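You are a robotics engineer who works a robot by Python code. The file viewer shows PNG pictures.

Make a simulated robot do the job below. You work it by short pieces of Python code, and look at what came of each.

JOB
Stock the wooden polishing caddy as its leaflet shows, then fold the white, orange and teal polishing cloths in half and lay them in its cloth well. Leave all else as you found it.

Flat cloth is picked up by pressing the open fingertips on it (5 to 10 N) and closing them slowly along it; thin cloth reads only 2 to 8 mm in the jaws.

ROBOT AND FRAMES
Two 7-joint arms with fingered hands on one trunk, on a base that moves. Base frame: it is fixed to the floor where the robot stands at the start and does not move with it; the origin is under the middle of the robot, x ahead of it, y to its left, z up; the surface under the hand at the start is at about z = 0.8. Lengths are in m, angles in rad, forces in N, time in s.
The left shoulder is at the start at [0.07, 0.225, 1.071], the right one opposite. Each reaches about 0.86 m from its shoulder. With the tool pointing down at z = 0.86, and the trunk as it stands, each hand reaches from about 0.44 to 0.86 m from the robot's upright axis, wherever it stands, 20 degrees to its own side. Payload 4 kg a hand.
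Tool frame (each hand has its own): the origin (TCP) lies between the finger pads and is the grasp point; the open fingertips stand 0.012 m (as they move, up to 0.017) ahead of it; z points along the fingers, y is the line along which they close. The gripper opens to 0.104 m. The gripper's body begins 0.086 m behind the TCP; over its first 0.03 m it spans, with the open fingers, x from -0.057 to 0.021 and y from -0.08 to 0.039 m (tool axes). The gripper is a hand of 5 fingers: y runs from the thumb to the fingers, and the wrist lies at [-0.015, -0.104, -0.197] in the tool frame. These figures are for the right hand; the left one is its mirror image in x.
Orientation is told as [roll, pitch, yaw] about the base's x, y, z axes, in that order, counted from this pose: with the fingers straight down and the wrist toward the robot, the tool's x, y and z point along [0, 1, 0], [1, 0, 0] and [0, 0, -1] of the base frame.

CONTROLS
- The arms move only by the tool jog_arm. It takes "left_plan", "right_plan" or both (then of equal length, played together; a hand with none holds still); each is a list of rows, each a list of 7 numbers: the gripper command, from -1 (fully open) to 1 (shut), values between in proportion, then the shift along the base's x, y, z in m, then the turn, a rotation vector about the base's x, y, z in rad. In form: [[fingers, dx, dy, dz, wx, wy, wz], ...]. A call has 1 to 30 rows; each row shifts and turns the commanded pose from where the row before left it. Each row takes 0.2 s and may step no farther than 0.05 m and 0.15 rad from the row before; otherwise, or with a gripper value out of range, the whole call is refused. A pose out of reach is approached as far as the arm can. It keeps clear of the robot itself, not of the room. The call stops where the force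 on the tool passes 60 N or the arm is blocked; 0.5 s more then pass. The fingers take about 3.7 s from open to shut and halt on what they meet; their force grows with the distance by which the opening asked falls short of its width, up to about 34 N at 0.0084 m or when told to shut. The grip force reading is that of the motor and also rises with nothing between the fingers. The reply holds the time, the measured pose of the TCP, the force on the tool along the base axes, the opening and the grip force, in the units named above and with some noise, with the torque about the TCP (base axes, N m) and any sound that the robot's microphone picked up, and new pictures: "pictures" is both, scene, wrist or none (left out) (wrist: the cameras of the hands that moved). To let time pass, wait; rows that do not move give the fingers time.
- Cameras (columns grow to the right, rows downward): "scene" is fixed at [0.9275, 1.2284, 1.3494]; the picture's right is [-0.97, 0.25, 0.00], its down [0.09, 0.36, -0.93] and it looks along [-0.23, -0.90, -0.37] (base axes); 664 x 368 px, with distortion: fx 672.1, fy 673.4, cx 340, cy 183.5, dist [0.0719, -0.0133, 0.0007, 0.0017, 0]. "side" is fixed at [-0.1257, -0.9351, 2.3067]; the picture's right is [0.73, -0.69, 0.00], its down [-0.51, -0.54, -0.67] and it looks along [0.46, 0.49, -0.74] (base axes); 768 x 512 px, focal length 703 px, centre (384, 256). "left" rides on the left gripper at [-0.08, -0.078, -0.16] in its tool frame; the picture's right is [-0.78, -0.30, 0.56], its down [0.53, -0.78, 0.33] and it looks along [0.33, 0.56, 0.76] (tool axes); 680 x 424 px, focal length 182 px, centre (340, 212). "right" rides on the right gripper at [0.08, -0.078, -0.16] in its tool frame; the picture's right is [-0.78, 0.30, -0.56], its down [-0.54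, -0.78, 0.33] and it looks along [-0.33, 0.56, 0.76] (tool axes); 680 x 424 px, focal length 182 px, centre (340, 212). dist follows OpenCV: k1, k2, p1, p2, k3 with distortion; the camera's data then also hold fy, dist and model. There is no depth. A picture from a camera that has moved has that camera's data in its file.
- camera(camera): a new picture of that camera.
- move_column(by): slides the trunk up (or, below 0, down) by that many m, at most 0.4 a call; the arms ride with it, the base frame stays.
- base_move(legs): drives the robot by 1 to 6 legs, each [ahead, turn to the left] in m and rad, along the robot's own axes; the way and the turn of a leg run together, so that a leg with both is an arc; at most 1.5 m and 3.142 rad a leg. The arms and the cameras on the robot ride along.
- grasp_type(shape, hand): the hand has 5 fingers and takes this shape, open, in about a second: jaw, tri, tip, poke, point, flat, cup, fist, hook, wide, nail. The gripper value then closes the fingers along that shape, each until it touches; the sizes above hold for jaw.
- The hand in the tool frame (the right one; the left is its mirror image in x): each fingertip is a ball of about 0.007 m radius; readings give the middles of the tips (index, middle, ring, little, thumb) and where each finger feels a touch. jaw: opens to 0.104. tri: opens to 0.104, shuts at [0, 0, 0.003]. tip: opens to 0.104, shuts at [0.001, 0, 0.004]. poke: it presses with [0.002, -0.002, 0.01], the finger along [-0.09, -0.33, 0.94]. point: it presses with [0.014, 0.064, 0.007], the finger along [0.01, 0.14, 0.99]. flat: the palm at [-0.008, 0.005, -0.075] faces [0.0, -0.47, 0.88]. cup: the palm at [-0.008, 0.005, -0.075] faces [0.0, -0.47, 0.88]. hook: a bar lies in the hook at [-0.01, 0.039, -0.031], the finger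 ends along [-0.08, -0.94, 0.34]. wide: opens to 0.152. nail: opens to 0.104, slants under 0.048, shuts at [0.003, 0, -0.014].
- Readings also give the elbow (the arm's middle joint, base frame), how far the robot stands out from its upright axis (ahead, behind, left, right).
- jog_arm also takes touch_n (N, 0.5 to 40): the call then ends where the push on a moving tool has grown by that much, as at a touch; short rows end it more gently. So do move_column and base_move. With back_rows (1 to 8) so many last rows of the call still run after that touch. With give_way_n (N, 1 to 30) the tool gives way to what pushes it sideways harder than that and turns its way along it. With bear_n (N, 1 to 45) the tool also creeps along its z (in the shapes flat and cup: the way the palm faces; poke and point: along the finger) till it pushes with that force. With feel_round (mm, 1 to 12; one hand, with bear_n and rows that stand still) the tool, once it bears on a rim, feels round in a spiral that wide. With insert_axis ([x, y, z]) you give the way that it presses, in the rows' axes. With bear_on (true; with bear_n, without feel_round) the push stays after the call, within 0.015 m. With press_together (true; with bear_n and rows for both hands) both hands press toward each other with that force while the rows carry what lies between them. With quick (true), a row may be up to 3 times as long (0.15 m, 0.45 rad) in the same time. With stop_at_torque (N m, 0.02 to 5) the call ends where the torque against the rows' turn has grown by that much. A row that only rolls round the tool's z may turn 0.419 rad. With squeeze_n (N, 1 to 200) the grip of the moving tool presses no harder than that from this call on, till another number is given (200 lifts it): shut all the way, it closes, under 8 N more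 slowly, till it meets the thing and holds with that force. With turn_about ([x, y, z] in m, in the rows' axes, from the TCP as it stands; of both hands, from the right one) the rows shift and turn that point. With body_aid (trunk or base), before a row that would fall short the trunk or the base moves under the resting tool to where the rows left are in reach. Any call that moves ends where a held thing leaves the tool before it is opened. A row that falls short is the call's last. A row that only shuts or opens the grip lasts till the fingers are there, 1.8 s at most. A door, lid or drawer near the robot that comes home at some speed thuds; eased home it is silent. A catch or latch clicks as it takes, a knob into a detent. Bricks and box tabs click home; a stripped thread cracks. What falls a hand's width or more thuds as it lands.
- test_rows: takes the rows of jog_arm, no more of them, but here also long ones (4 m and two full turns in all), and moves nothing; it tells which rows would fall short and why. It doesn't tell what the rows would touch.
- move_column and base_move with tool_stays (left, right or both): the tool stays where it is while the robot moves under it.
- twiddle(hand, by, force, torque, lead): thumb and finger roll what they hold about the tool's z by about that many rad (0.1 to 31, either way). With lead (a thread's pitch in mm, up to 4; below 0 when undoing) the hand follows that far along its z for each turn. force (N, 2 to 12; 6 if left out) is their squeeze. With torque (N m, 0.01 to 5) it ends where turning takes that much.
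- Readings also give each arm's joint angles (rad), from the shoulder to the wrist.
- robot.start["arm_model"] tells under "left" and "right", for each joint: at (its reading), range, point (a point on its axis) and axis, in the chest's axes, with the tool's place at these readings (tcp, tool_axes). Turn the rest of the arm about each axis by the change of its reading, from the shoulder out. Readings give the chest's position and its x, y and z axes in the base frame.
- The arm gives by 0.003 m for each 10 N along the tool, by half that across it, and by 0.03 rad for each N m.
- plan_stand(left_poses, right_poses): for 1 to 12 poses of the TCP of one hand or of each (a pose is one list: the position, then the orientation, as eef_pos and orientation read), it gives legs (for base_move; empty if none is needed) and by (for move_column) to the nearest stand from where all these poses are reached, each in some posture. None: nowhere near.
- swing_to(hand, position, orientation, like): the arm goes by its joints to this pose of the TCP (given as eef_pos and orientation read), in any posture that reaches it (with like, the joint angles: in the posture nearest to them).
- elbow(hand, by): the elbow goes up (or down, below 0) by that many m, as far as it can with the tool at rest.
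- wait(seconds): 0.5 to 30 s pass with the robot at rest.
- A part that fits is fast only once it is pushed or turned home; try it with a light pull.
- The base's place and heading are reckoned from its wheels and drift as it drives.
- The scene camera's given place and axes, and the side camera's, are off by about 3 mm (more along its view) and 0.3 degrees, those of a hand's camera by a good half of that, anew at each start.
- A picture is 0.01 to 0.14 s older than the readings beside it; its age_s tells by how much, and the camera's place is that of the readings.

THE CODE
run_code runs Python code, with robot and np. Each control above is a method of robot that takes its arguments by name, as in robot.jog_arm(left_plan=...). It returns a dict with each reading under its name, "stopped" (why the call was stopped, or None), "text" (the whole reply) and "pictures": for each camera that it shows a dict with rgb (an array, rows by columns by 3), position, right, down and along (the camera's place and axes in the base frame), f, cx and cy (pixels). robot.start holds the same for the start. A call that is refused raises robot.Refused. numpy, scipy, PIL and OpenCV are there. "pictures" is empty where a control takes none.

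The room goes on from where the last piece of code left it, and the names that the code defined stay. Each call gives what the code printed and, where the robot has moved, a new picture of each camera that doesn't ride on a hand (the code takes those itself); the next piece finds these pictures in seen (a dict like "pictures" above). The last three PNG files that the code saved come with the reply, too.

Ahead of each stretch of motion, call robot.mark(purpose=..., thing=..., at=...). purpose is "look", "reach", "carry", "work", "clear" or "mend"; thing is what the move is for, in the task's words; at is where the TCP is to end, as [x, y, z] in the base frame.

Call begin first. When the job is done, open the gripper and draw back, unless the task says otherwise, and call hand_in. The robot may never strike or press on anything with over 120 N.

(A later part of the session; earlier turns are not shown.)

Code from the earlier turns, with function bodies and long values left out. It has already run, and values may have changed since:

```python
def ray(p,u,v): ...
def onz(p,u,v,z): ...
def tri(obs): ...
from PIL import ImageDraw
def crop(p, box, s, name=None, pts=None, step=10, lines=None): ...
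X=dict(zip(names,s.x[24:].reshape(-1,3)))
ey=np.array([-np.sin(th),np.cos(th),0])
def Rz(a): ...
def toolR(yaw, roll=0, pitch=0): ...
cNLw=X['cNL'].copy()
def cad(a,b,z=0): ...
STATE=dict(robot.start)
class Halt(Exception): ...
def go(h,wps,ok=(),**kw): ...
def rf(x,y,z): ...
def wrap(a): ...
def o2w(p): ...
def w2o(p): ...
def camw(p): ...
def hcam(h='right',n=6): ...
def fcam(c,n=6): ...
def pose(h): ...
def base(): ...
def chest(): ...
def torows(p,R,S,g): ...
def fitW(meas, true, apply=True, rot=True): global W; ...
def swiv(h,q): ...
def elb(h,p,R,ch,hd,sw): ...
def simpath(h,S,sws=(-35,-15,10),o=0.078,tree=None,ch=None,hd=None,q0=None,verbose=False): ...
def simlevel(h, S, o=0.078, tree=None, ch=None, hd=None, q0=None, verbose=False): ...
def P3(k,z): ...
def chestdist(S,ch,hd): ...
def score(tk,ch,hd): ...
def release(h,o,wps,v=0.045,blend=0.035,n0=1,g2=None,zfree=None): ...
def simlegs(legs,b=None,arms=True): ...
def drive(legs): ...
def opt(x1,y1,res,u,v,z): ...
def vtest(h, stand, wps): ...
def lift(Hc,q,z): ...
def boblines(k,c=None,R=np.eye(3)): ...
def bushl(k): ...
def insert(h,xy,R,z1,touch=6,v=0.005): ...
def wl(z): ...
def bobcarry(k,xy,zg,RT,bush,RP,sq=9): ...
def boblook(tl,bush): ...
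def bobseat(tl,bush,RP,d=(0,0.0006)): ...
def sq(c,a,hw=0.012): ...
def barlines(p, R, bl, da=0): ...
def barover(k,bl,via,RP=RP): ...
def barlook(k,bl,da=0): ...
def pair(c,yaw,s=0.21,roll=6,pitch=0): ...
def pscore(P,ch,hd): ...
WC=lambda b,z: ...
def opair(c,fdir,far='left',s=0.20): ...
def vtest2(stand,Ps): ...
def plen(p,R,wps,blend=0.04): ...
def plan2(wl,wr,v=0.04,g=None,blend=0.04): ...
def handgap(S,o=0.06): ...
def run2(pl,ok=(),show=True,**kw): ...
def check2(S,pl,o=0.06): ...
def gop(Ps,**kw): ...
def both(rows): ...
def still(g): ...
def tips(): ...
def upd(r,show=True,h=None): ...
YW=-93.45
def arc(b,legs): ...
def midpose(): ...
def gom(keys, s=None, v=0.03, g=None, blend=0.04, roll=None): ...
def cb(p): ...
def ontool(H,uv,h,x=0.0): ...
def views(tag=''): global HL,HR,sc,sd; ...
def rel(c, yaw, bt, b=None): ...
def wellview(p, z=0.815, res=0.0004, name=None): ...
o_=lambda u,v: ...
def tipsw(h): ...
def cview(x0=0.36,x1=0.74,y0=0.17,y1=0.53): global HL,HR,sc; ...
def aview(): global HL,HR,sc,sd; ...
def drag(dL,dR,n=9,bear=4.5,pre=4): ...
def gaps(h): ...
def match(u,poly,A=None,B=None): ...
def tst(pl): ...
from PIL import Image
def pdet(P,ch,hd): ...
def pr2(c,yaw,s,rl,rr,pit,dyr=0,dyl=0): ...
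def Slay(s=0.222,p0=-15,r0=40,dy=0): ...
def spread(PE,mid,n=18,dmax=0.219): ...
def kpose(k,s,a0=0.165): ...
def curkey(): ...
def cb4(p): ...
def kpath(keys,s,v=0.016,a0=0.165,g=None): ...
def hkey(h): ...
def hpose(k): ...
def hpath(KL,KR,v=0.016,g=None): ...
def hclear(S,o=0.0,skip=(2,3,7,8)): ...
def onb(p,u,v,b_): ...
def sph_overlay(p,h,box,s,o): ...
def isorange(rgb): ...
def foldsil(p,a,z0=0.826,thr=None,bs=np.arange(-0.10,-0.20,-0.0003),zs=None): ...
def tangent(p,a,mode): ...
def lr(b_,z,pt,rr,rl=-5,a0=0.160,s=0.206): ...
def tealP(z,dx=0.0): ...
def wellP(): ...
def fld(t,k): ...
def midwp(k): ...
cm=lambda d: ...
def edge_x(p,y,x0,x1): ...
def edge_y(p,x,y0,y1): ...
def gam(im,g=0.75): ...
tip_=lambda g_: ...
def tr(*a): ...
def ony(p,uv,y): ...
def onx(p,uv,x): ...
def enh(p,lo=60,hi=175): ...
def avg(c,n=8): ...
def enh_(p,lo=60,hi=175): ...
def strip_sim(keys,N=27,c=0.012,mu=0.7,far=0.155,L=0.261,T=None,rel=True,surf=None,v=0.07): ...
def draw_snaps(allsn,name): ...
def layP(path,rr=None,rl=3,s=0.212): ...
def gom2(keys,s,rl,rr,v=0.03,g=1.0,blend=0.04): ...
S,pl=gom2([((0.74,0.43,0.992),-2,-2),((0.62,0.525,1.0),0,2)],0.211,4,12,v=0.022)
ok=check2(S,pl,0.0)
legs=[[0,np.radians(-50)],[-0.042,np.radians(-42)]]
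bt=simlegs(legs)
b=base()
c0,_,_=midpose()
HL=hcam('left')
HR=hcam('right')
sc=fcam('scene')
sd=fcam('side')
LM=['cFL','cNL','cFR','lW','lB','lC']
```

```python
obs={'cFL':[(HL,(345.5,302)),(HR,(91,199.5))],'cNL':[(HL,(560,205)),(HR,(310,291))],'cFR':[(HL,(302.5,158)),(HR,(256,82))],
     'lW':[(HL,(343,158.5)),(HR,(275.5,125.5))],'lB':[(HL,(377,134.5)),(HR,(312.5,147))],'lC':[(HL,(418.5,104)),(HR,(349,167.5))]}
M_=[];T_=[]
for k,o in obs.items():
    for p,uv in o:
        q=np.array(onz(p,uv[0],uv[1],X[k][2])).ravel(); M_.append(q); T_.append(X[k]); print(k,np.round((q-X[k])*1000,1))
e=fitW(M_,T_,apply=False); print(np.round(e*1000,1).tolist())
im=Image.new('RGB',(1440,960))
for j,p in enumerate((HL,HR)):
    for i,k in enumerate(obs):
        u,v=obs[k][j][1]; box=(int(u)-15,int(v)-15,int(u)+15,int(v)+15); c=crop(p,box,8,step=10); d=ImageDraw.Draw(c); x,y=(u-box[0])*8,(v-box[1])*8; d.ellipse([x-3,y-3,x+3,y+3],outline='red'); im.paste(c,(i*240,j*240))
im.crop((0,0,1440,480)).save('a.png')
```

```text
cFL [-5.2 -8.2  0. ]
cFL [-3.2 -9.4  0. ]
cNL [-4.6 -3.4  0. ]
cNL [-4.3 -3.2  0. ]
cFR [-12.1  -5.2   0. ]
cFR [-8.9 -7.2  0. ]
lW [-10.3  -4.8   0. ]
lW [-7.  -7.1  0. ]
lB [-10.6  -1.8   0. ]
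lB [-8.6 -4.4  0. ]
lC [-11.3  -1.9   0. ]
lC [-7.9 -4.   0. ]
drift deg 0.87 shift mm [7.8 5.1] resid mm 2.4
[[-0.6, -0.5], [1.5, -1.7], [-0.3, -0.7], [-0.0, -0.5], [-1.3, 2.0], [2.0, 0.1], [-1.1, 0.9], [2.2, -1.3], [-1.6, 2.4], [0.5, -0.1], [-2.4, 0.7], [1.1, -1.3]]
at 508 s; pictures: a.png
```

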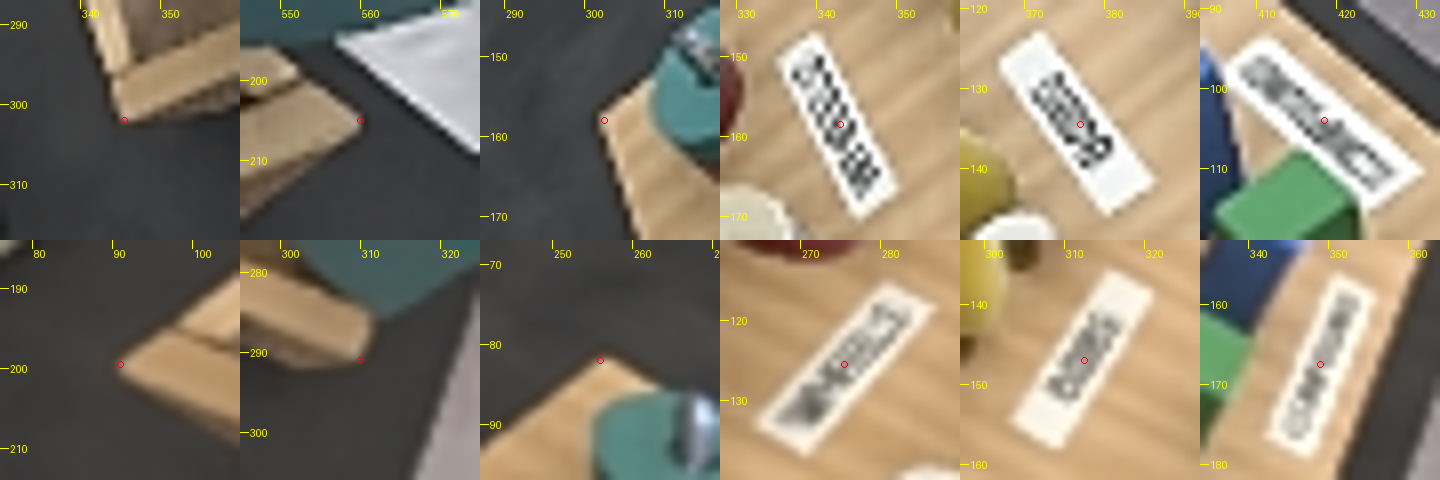

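```python
fitW(M_,T_)
HL=hcam('left'); HR=hcam('right'); sc=fcam('scene'); sd=fcam('side')
for h in('left','right'): print(h,np.round(hkey(h),4))
crop(enh_(sc,10,120),(295,70,430,165),10,'a.png',step=10,pts=np.vstack([tipsw('left'),tipsw('right')]))
crop(enh_(sd,30,170),(310,285,430,395),10,'b.png',step=10)
crop(HL,(320,80,630,300),4,'c.png',step=10)
```

```text
drift deg 0.87 shift mm [7.8 5.1] resid mm 2.4
left [ 0.2342 -0.0318  0.9993 -0.1202 -4.0107  2.0054]
right [ 0.0223 -0.0318  1.0004 -0.2348 11.6883  1.8908]
at 508 s; pictures: a.png, b.png, c.png
```

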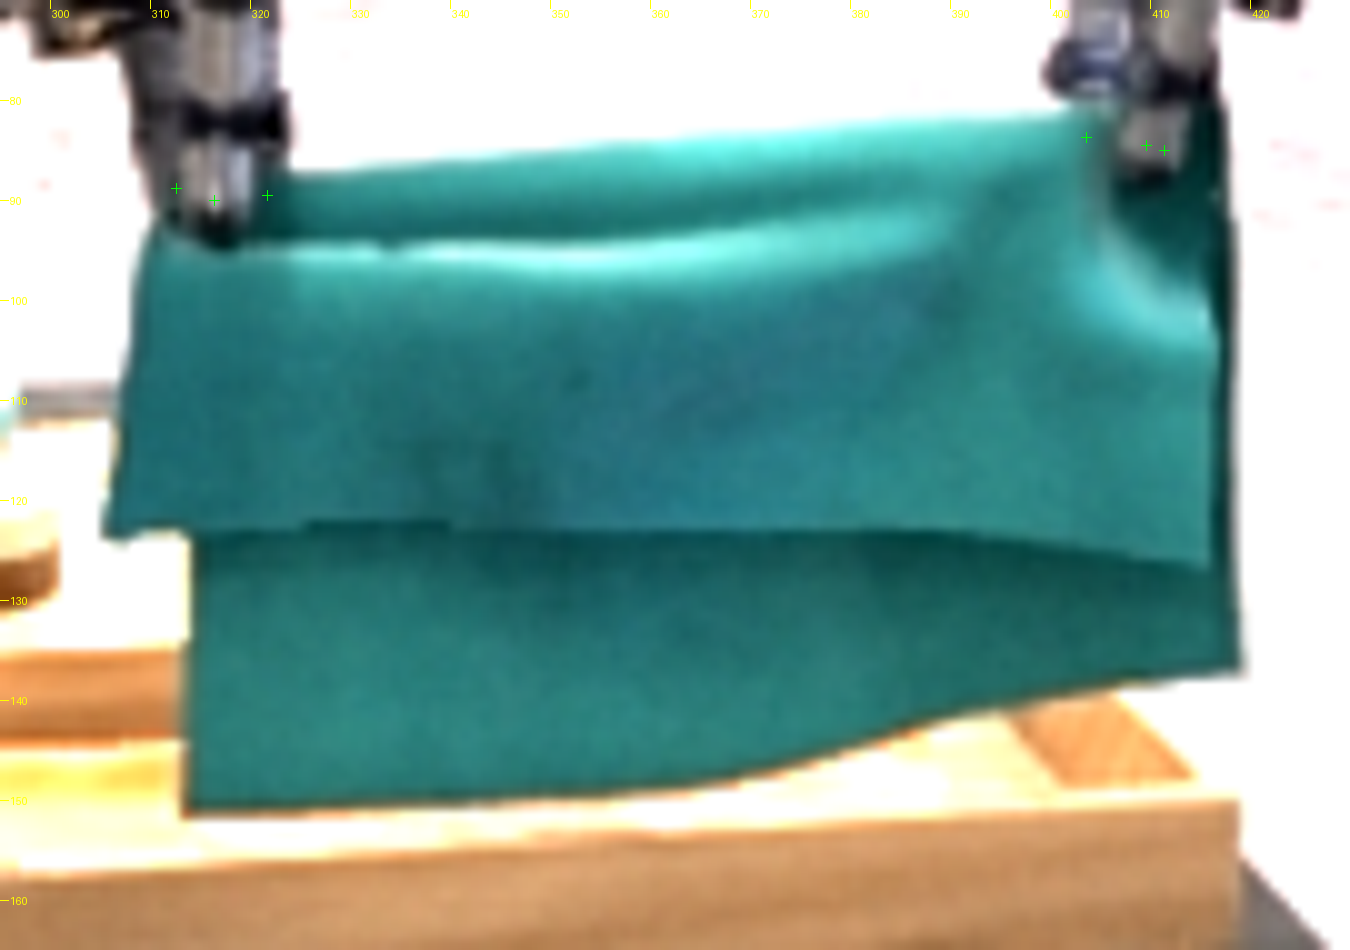

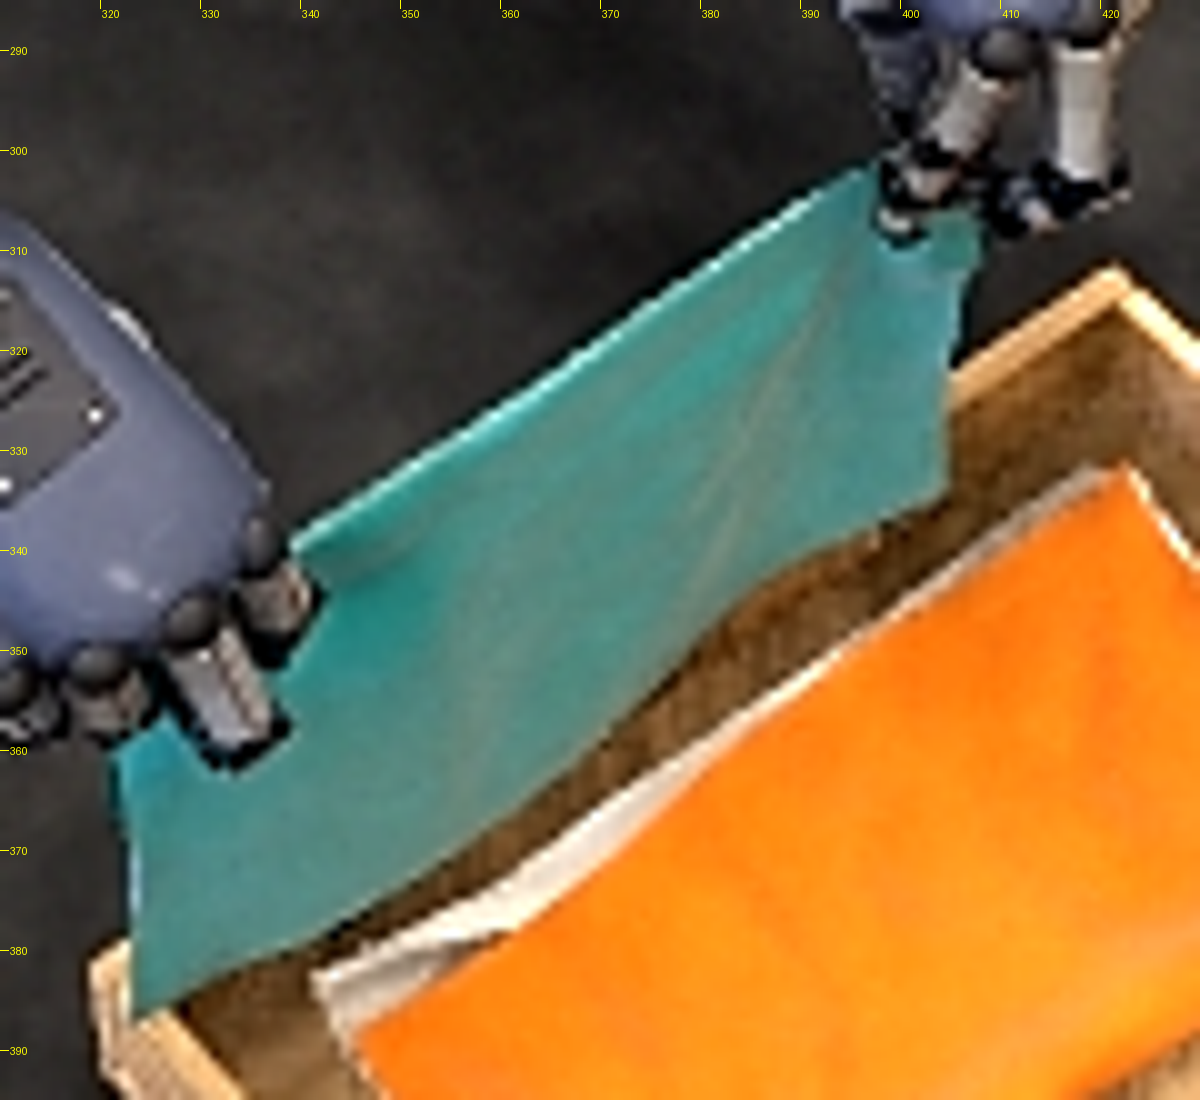

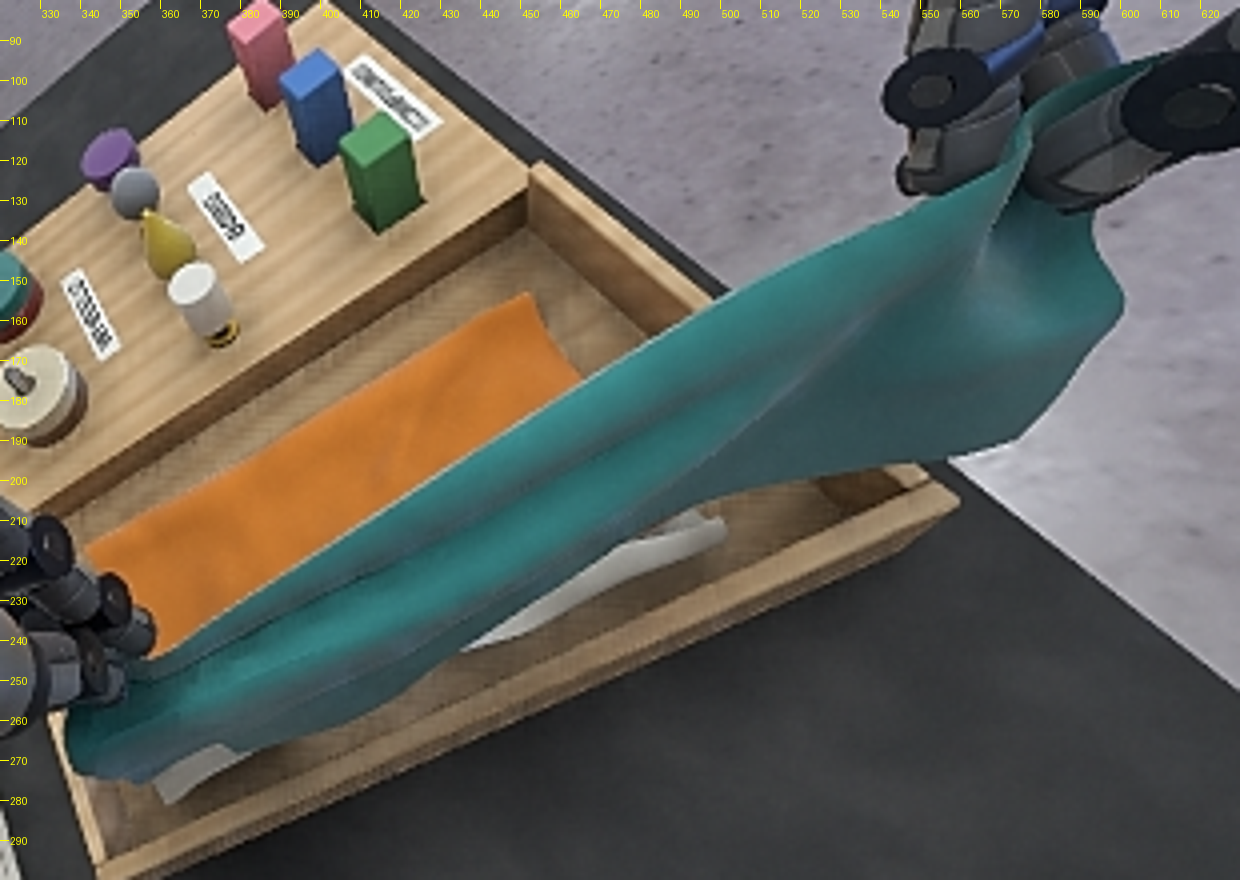

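```python
for nm,o in[('farL',[(sc,(313.3,151.7)),(sd,(404.8,333.7))]),('farR',[(sc,(419.5,137.5)),(sd,(323,387.3))]),('nearL',[(sc,(305.3,123.8)),(HL,(355,276))]),('nearR',[(sc,(415.8,127)),(HL,(574,190)),(HR,(312,286))]),
            ('orangeNR',[(HL,(452,153)),(sd,(373,425.5))]),('orangeFL',[(sd,(422.5,331.5)),(sc,(290,156))])]:
    B_,e=tri(o); print(nm,cb(B_),e)
def onb(p,uv,b_):
    d=ray(p,*uv); o=p['position']; t=(b_-(o-cNLw)@ey)/(d@ey); return cb(o+d*t)
print('far',[onb(sc,uv,-0.028).tolist() for uv in[(314,151.7),(340,150.5),(360,149.3),(375,146),(390,141.3),(405,138.7),(419,137.5)]])
print('near',[onb(sc,uv,-0.012).tolist() for uv in[(306,123.8),(320,123),(340,122.5),(360,123),(380,123),(400,124.5),(415,127)]])
for uv in[(404.8,333.7),(387,342),(375,353),(360,366),(340,379),(323,387.3)]:
    print(uv,[cb(np.array(onz(sd,uv[0],uv[1],z)).ravel()).tolist() for z in(0.858,0.87)])
```

```text
farL [ 0.247 -0.027  0.853] [[-0.5, -0.2], [-0.5, 0.3]]
farR [-0.008 -0.029  0.87 ] [[-0.1, -0.0], [-0.1, 0.0]]
nearL [ 0.265 -0.016  0.924] [[-0.1, -0.1], [0.1, -0.0]]
nearR [ 0.011 -0.001  0.906] [[-0.0, -0.2], [-0.8, 0.7], [0.4, 0.1]]
orangeNR [ 0.033 -0.163  0.827] [[-0.3, 0.0], [-0.2, 0.0]]
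orangeFL [ 0.297 -0.044  0.839] [[0.6, -0.4], [0.6, 0.2]]
far [[0.244, -0.028, 0.852], [0.183, -0.028, 0.851], [0.135, -0.028, 0.851], [0.1, -0.028, 0.857], [0.064, -0.028, 0.866], [0.027, -0.028, 0.87], [-0.007, -0.028, 0.871]]
near [[0.264, -0.012, 0.925], [0.232, -0.012, 0.925], [0.186, -0.012, 0.923], [0.14, -0.012, 0.919], [0.093, -0.012, 0.916], [0.045, -0.012, 0.91], [0.009, -0.012, 0.902]]
(404.8, 333.7) [[0.247, -0.03, 0.858], [0.241, -0.036, 0.87]]
(387, 342) [[0.196, -0.02, 0.858], [0.19, -0.027, 0.87]]
(375, 353) [[0.152, -0.027, 0.858], [0.147, -0.033, 0.87]]
(360, 366) [[0.1, -0.032, 0.858], [0.096, -0.039, 0.87]]
(340, 379) [[0.041, -0.03, 0.858], [0.037, -0.037, 0.87]]
(323, 387.3) [[-0.004, -0.023, 0.858], [-0.008, -0.029, 0.87]]
at 508 s; pictures: none, as the robot has not moved
```

```python
pL=[(-0.032,1.000,2),(-0.058,0.985,2),(-0.090,0.967,3),(-0.112,0.946,3),(-0.080,0.932,2),(-0.048,0.921,2),(-0.066,0.910,3),(-0.092,0.897,5),(-0.115,0.880,7),(-0.131,0.861,7),(-0.140,0.845,5)]
pR=[(-0.032,0.982,2),(-0.058,0.967,2),(-0.088,0.951,3),(-0.102,0.942,3),(-0.080,0.940,2),(-0.058,0.939,2),(-0.076,0.928,3),(-0.104,0.912,5),(-0.129,0.890,7),(-0.145,0.865,7),(-0.154,0.845,5)]
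out=[]
for nm,P_,far in[('L',pL,0.167),('R',pR,0.149)]:
  for N,c,mu in[(27,0.011,0.7),(20,0.016,0.9),(15,0.013,0.7),(15,0.018,0.5)]:
    out.append((nm+' N%d c%.3f mu%.2f'%(N,c,mu),strip_sim([(b_,z,p-5) for b_,z,p in P_],N,c,mu,far=far,L=0.269)))
draw_snaps(out,'a.png')
```

```text
at 508 s; pictures: a.png
```

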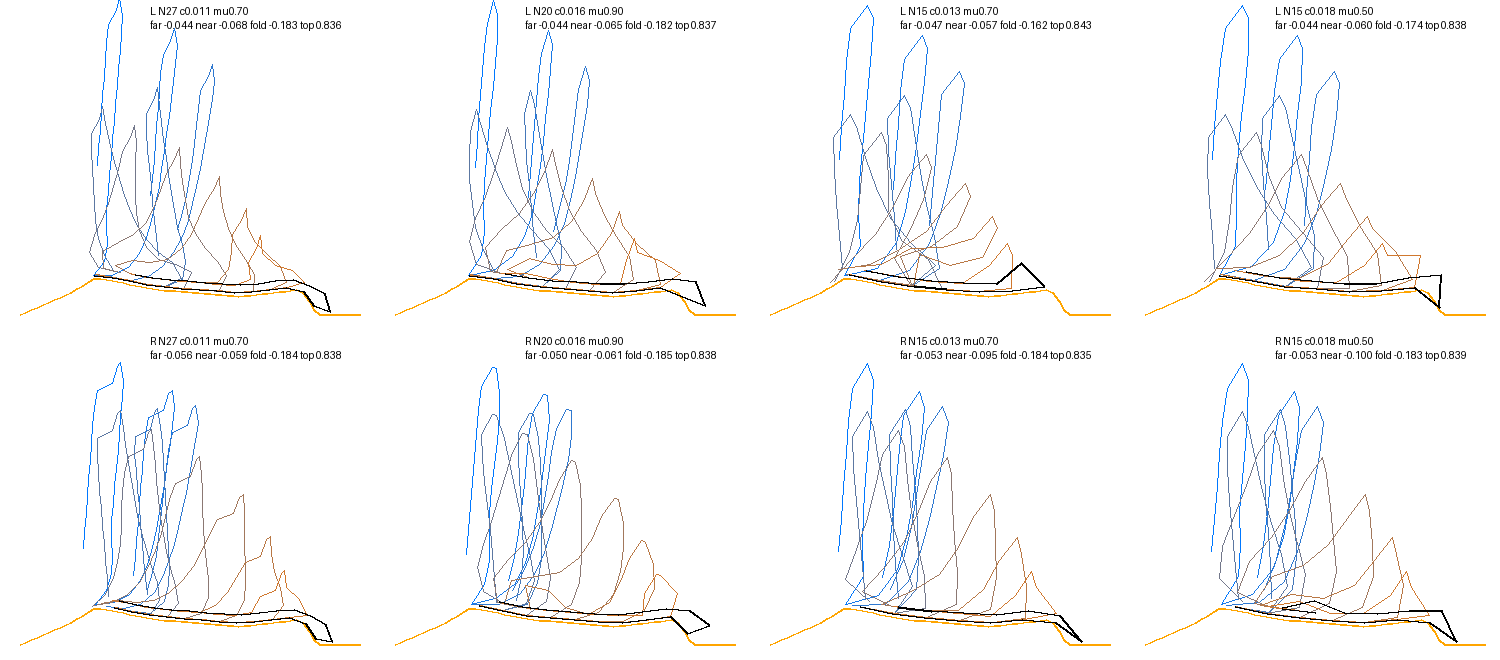

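```python
def lr2(kl,kr,rl,rr,a0=0.165,s=0.210):
    d=np.sqrt(s*s-(kl[0]-kr[0])**2-(kl[1]-kr[1])**2); yw=np.degrees(np.arctan2(kl[0]-kr[0],d))
    return (a0+d/2,kl[0],kl[1],yw,rl,kl[2]),(a0-d/2,kr[0],kr[1],yw,rr,kr[2])
print(np.round(cb(cad(0,0,0)+toolR(YW+10,0,0)[:,0]*1),2), np.round(cb(cad(0,0,0)+toolR(YW,0,0)[:,0]*1),2))
ks=[lr2((-0.033,1.001,2),(-0.033,0.988,2),-4,11,0.155),
    lr2((-0.056,0.986,2),(-0.056,0.968,2),-3,10),
    lr2((-0.088,0.968,3),(-0.086,0.952,3),-3,9),
    lr2((-0.108,0.948,3),(-0.100,0.943,3),-4,8),
    lr2((-0.080,0.934,2),(-0.080,0.942,2),-5,8),
    lr2((-0.046,0.925,2),(-0.054,0.942,2),-6,8)]
S,pl=hpath([k[0] for k in ks],[k[1] for k in ks],v=0.012); ok=check2(S,pl,0.0); hclear(S,0.0)
print(np.round([np.linalg.norm(a_[0]-c_[0]) for a_,c_ in zip(S['left'],S['right'])],4))
for a_,c_ in zip(S['left'],S['right']): print(cb(a_[0]),cb(c_[0]))
```

```text
[0.98 0.17 0.  ] [ 1. -0.  0.]
18 rows ['every row is in reach'] gap 0.037
sw -20 hand 0.067 (sph 2,row 17) arm 0.202 (sph 27,row 13) jm 0.55 (j4,row 0) err 0.0000 D 0.39..0.48
sw -20 hand 0.082 (sph 2,row 12) arm 0.241 (sph 27,row 13) jm 0.11 (j6,row 0) err 0.0000 D 0.43..0.51
left (np.float64(0.0696), 'sph', np.int64(4), 'row', 17)
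right (np.float64(0.0865), 'sph', np.int64(1), 'row', 12)
[0.2115 0.2107 0.2101 0.2099 0.2099 0.21   0.2101 0.2101 0.21   0.21   0.21   0.21   0.21   0.21   0.21   0.21   0.21   0.21  ]
[ 0.238 -0.031  1.   ] [ 0.027 -0.031  0.999]
[ 0.247 -0.03   1.002] [ 0.036 -0.031  0.996]
[ 0.257 -0.032  1.002] [ 0.047 -0.032  0.991]
[ 0.263 -0.036  0.999] [ 0.054 -0.036  0.984]
[ 0.268 -0.045  0.993] [ 0.058 -0.045  0.976]
[ 0.269 -0.055  0.987] [ 0.06  -0.055  0.969]
[ 0.27  -0.065  0.981] [ 0.061 -0.065  0.963]
[ 0.27  -0.075  0.976] [ 0.061 -0.075  0.957]
[ 0.27  -0.086  0.969] [ 0.06  -0.084  0.953]
[ 0.27  -0.098  0.961] [ 0.06  -0.093  0.948]
[ 0.27  -0.107  0.953] [ 0.06  -0.099  0.945]
[ 0.27  -0.107  0.945] [ 0.06  -0.099  0.942]
[ 0.27  -0.097  0.939] [ 0.06  -0.092  0.942]
[ 0.27  -0.083  0.935] [ 0.06  -0.082  0.942]
[ 0.27  -0.07   0.931] [ 0.06  -0.072  0.942]
[ 0.27  -0.058  0.928] [ 0.06  -0.063  0.942]
[ 0.27  -0.05   0.926] [ 0.06  -0.057  0.942]
[ 0.27  -0.046  0.925] [ 0.06  -0.054  0.942]
at 508 s; pictures: scene, side
```

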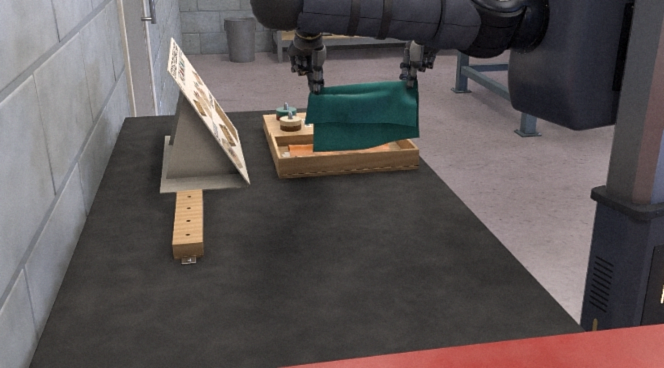

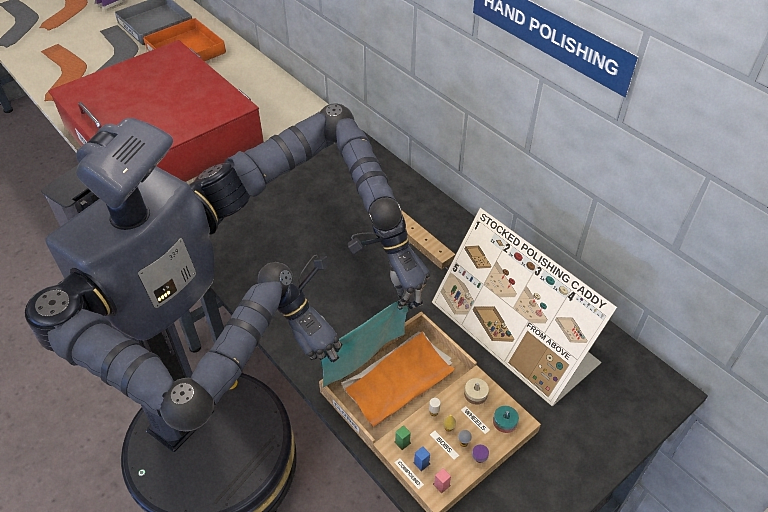

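```python
S,pl=hpath([k[0] for k in ks[:4]],[k[1] for k in ks[:4]],v=0.013); ok=check2(S,pl,0.0); assert ok
robot.mark(purpose="work",thing="teal polishing cloth (fold it in half into the cloth well)",at=[float(v) for v in w2o(cad(0.27,-0.132,0.845))])
r=run2(pl)
def look3():
    global HL,HR,sc,sd
    for h in('left','right'): print(h,gaps(h),np.round(hkey(h),4))
    HL=hcam('left'); HR=hcam('right'); sc=fcam('scene'); sd=fcam('side')
    crop(enh_(sc,10,170),(270,80,430,180),8,'a.png',step=10)
    crop(sd,(310,290,480,450),6,'b.png',step=10)
    im=Image.new('RGB',(1280,1800)); im.paste(crop(HL,(310,90,630,315),4,step=20),(0,0)); im.paste(crop(HR,(40,90,360,315),4,step=20),(0,900)); im.save('c.png')
look3()
```

```text
12 rows ['every row is in reach'] gap 0.037
sw -20 hand 0.090 (sph 2,row 11) arm 0.205 (sph 26,row 11) jm 0.55 (j4,row 0) err 0.0000 D 0.39..0.48
sw -20 hand 0.083 (sph 2,row 11) arm 0.244 (sph 27,row 11) jm 0.11 (j6,row 0) err 0.0000 D 0.43..0.51
left pos [ 0.6396 -0.2971  0.9483] ori [ -3.8   3.2 -95.5] F [0.2, 1.3, -0.7] open 0.0 grip 20.2
right pos [ 0.4315 -0.2764  0.9429] ori [  8.3   2.8 -95.6] F [1.2, 0.9, 0.7] open 0.0 grip 20.2
t 510.7 stopped: None []
left (array([0.0143, 0.0126]), 20.2, 0.0) [ 0.2691 -0.1085  0.9483 -2.011  -3.7815  3.2086]
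right (array([0.0169, 0.0155]), 20.2, 0.0) [ 0.0601 -0.1003  0.9429 -2.1829  8.3079  2.8075]
at 511 s; pictures: scene, side, a.png, b.png, c.png
```

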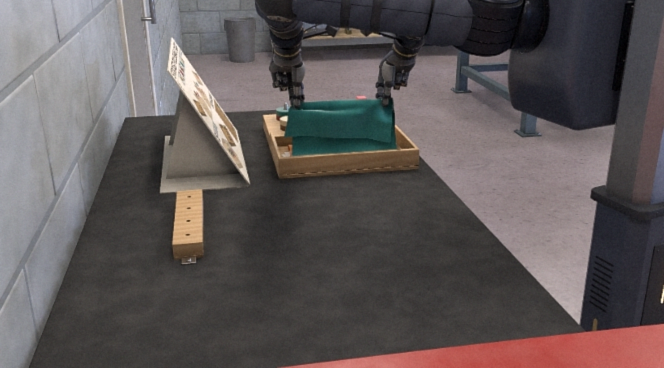

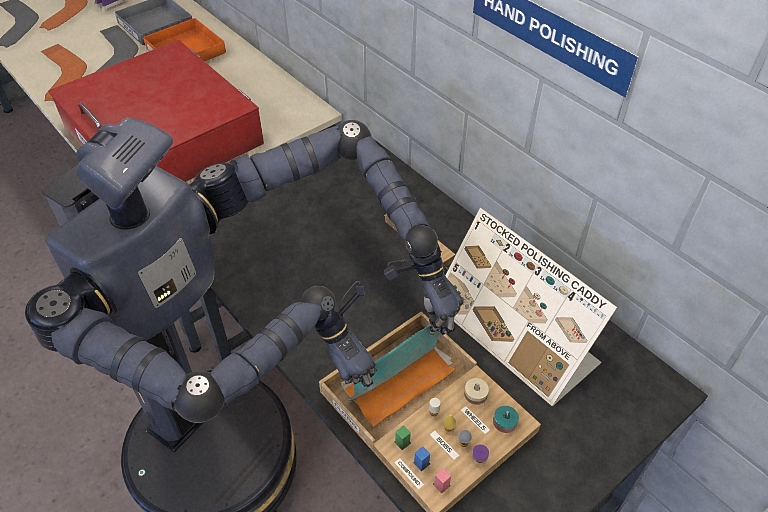

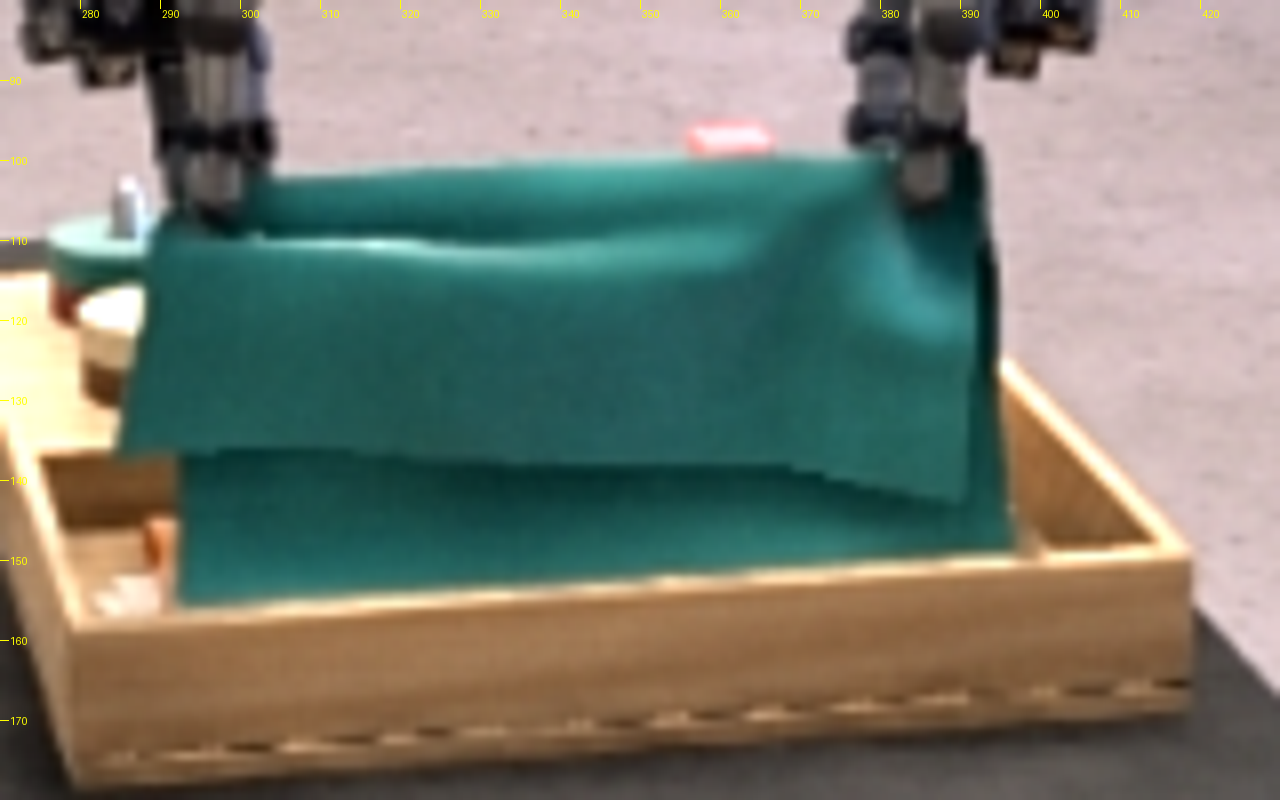

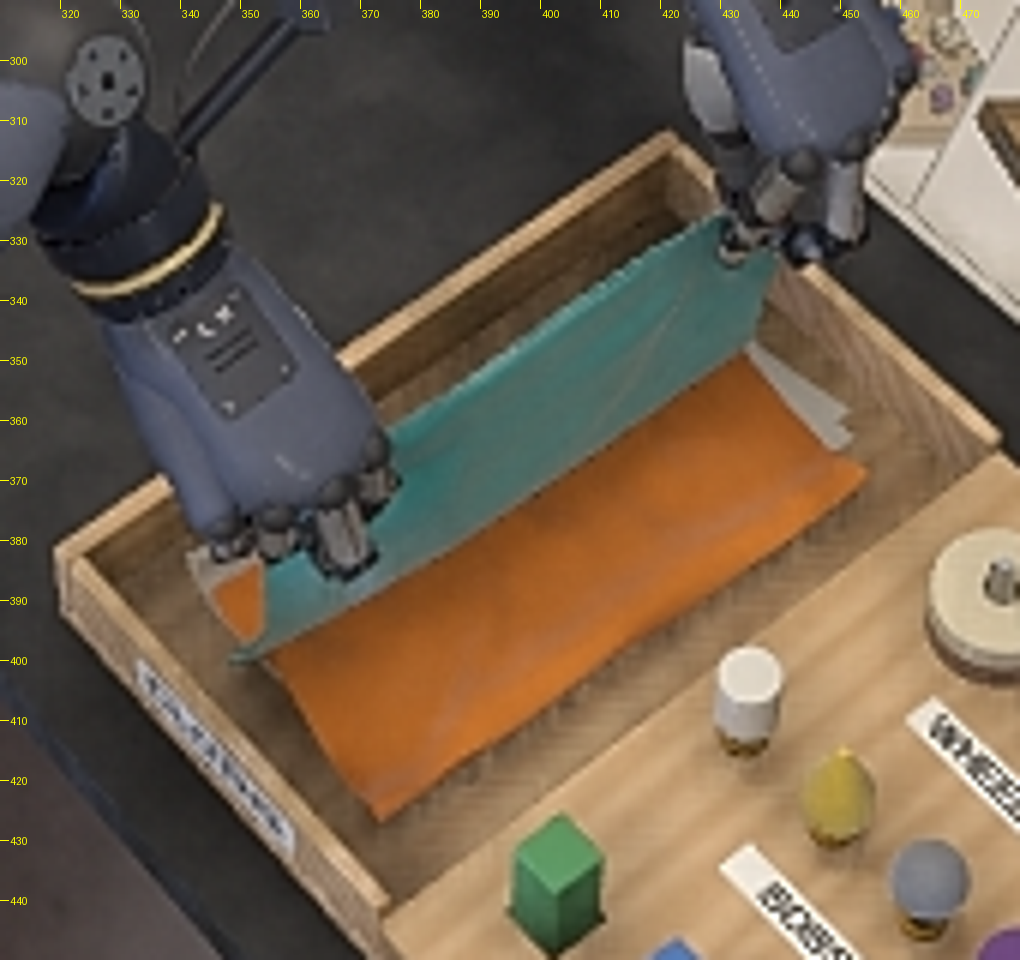

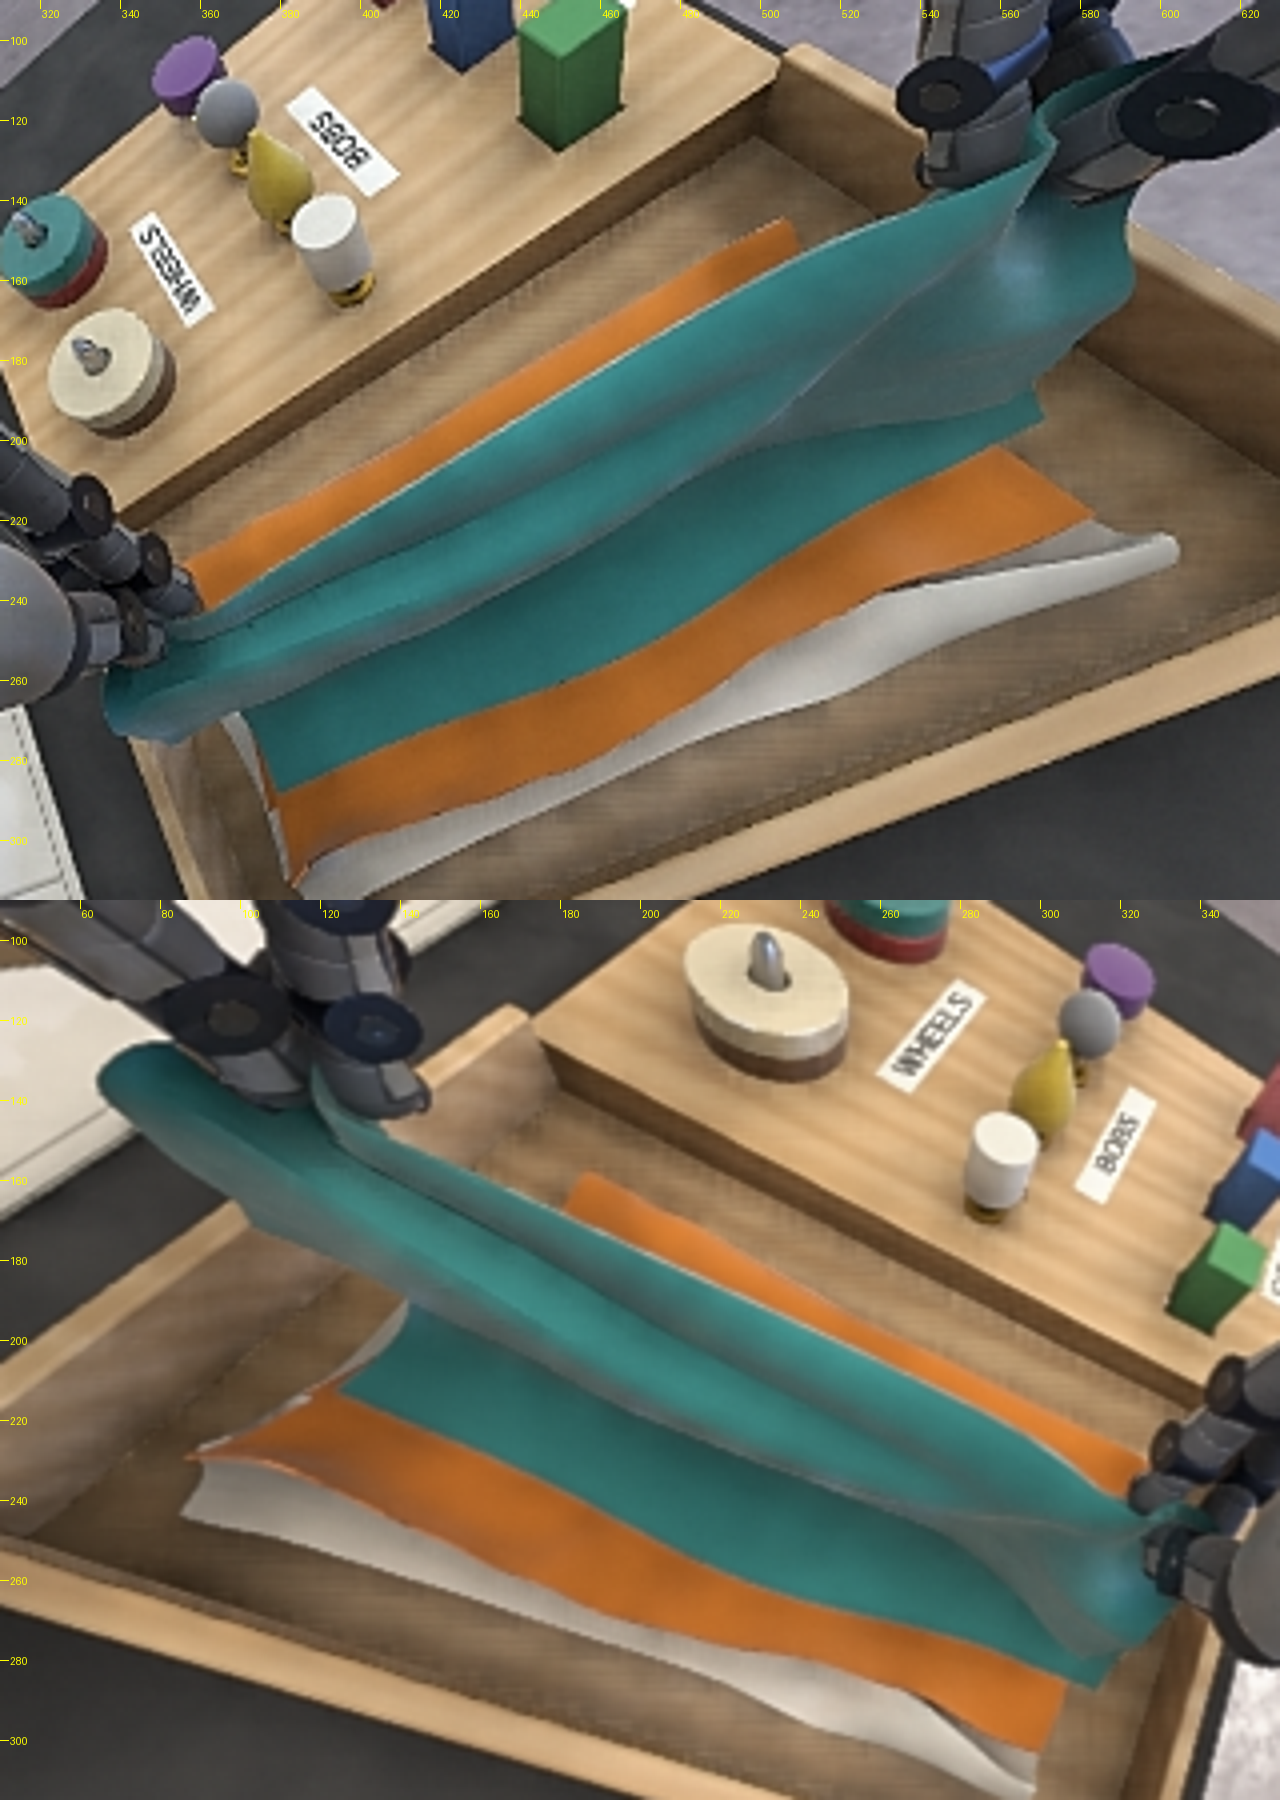

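```python
for nm,o in[('farL',[(HL,(379,288)),(HR,(125,212.5))]),('farR',[(HL,(571,194.5)),(HR,(315,287)),(sd,(348,400))]),('nearL',[(sc,(284,137.5)),(HL,(354,276)),(HR,(103,171))]),('nearR',[(sc,(391,142.5)),(HL,(567,186)),(HR,(312,279))]),
            ('orangeNR',[(HL,(584,218.5)),(HR,(299,302.5))]),('orangeFL',[(HL,(383,311)),(HR,(87,229))])]:
    B_,e=tri(o); print(nm,cb(B_),e)
for uv in[(379,288),(420,272),(460,256),(500,230),(540,207),(571,194.5)]: print(uv,[cb(np.array(onz(HL,uv[0],uv[1],z)).ravel()).tolist() for z in(0.825,0.832)])
for uv in[(125,212.5),(170,230),(220,258),(270,273),(315,287)]: print(uv,[cb(np.array(onz(HR,uv[0],uv[1],z)).ravel()).tolist() for z in(0.825,0.832)])
```

```text
farL [ 0.292 -0.071  0.824] [[0.1, 0.1], [0.2, -0.2]]
farR [ 0.032 -0.07   0.821] [[0.1, -0.6], [-0.3, 0.2], [-0.0, 0.1]]
nearL [ 0.305 -0.094  0.871] [[0.2, -0.4], [-0.9, 0.4], [2.3, 1.4]]
nearR [ 0.047 -0.075  0.849] [[0.4, -0.7], [-2.7, 1.6], [0.8, 0.3]]
orangeNR [ 0.05  -0.042  0.832] [[-0.2, -0.2], [-0.1, 0.1]]
orangeFL [ 0.296 -0.04   0.839] [[0.1, 0.4], [0.6, -0.5]]
(379, 288) [[0.291, -0.071, 0.825], [0.289, -0.07, 0.832]]
(420, 272) [[0.226, -0.066, 0.825], [0.226, -0.065, 0.832]]
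(460, 256) [[0.171, -0.062, 0.825], [0.172, -0.061, 0.832]]
(500, 230) [[0.114, -0.069, 0.825], [0.116, -0.068, 0.832]]
(540, 207) [[0.065, -0.072, 0.825], [0.069, -0.071, 0.832]]
(571, 194.5) [[0.035, -0.069, 0.825], [0.039, -0.068, 0.832]]
(125, 212.5) [[0.291, -0.07, 0.825], [0.287, -0.069, 0.832]]
(170, 230) [[0.241, -0.07, 0.825], [0.238, -0.069, 0.832]]
(220, 258) [[0.172, -0.061, 0.825], [0.171, -0.06, 0.832]]
(270, 273) [[0.104, -0.065, 0.825], [0.105, -0.065, 0.832]]
(315, 287) [[0.033, -0.07, 0.825], [0.035, -0.069, 0.832]]
at 511 s; pictures: none, as the robot has not moved
```

```python
ks=[lr2((-0.075,0.976,2),(-0.072,0.961,2),-3,9),
    lr2((-0.042,0.998,2),(-0.042,0.981,2),-3,11),
    lr2((-0.020,0.999,2),(-0.021,0.982,2),-3,12)]
S1,pl1=hpath([k[0] for k in ks],[k[1] for k in ks],v=0.017); ok=check2(S1,pl1,0.0); assert ok
robot.mark(purpose="mend",thing="teal polishing cloth (land its hem nearer the wall)",at=[float(v) for v in w2o(cad(0.27,-0.09,0.948))])
r=run2(pl1,show=False)
ks=[lr2((-0.040,0.986,2),(-0.040,0.968,2),-3,11),
    lr2((-0.069,0.967,3),(-0.067,0.949,3),-3,9),
    lr2((-0.091,0.947,3),(-0.085,0.937,3),-4,8)]
S,pl=hpath([k[0] for k in ks],[k[1] for k in ks],v=0.012); ok=check2(S,pl,0.0); assert ok
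r=run2(pl); look3()
```

```text
8 rows ['every row is in reach'] gap 0.036
sw -20 hand 0.094 (sph 2,row 0) arm 0.209 (sph 26,row 0) jm 0.59 (j4,row 7) err 0.0000 D 0.40..0.47
sw -20 hand 0.085 (sph 2,row 0) arm 0.245 (sph 27,row 0) jm 0.16 (j6,row 7) err 0.0000 D 0.45..0.50
9 rows ['every row is in reach'] gap 0.037
sw -20 hand 0.089 (sph 2,row 8) arm 0.207 (sph 26,row 8) jm 0.60 (j4,row 0) err 0.0000 D 0.40..0.46
sw -20 hand 0.077 (sph 2,row 8) arm 0.238 (sph 27,row 8) jm 0.16 (j6,row 0) err 0.0000 D 0.46..0.50
left pos [ 0.641  -0.28    0.9468] ori [ -4.3   2.8 -95.1] F [-0.7, -0.2, 1.1] open 0.0 grip 20.3
right pos [ 0.4326 -0.2614  0.9363] ori [  8.1   3.2 -94.9] F [1.5, 0.5, 0.1] open 0.0 grip 20.0
t 515.8 stopped: None []
left (array([0.0143, 0.0126]), 20.3, 0.0) [ 0.2694 -0.0914  0.9468 -1.6099 -4.2972  2.8075]
right (array([0.0169, 0.0155]), 20.0, 0.0) [ 0.0603 -0.0854  0.9363 -1.438   8.0787  3.2086]
at 516 s; pictures: scene, side, a.png, b.png, c.png
```

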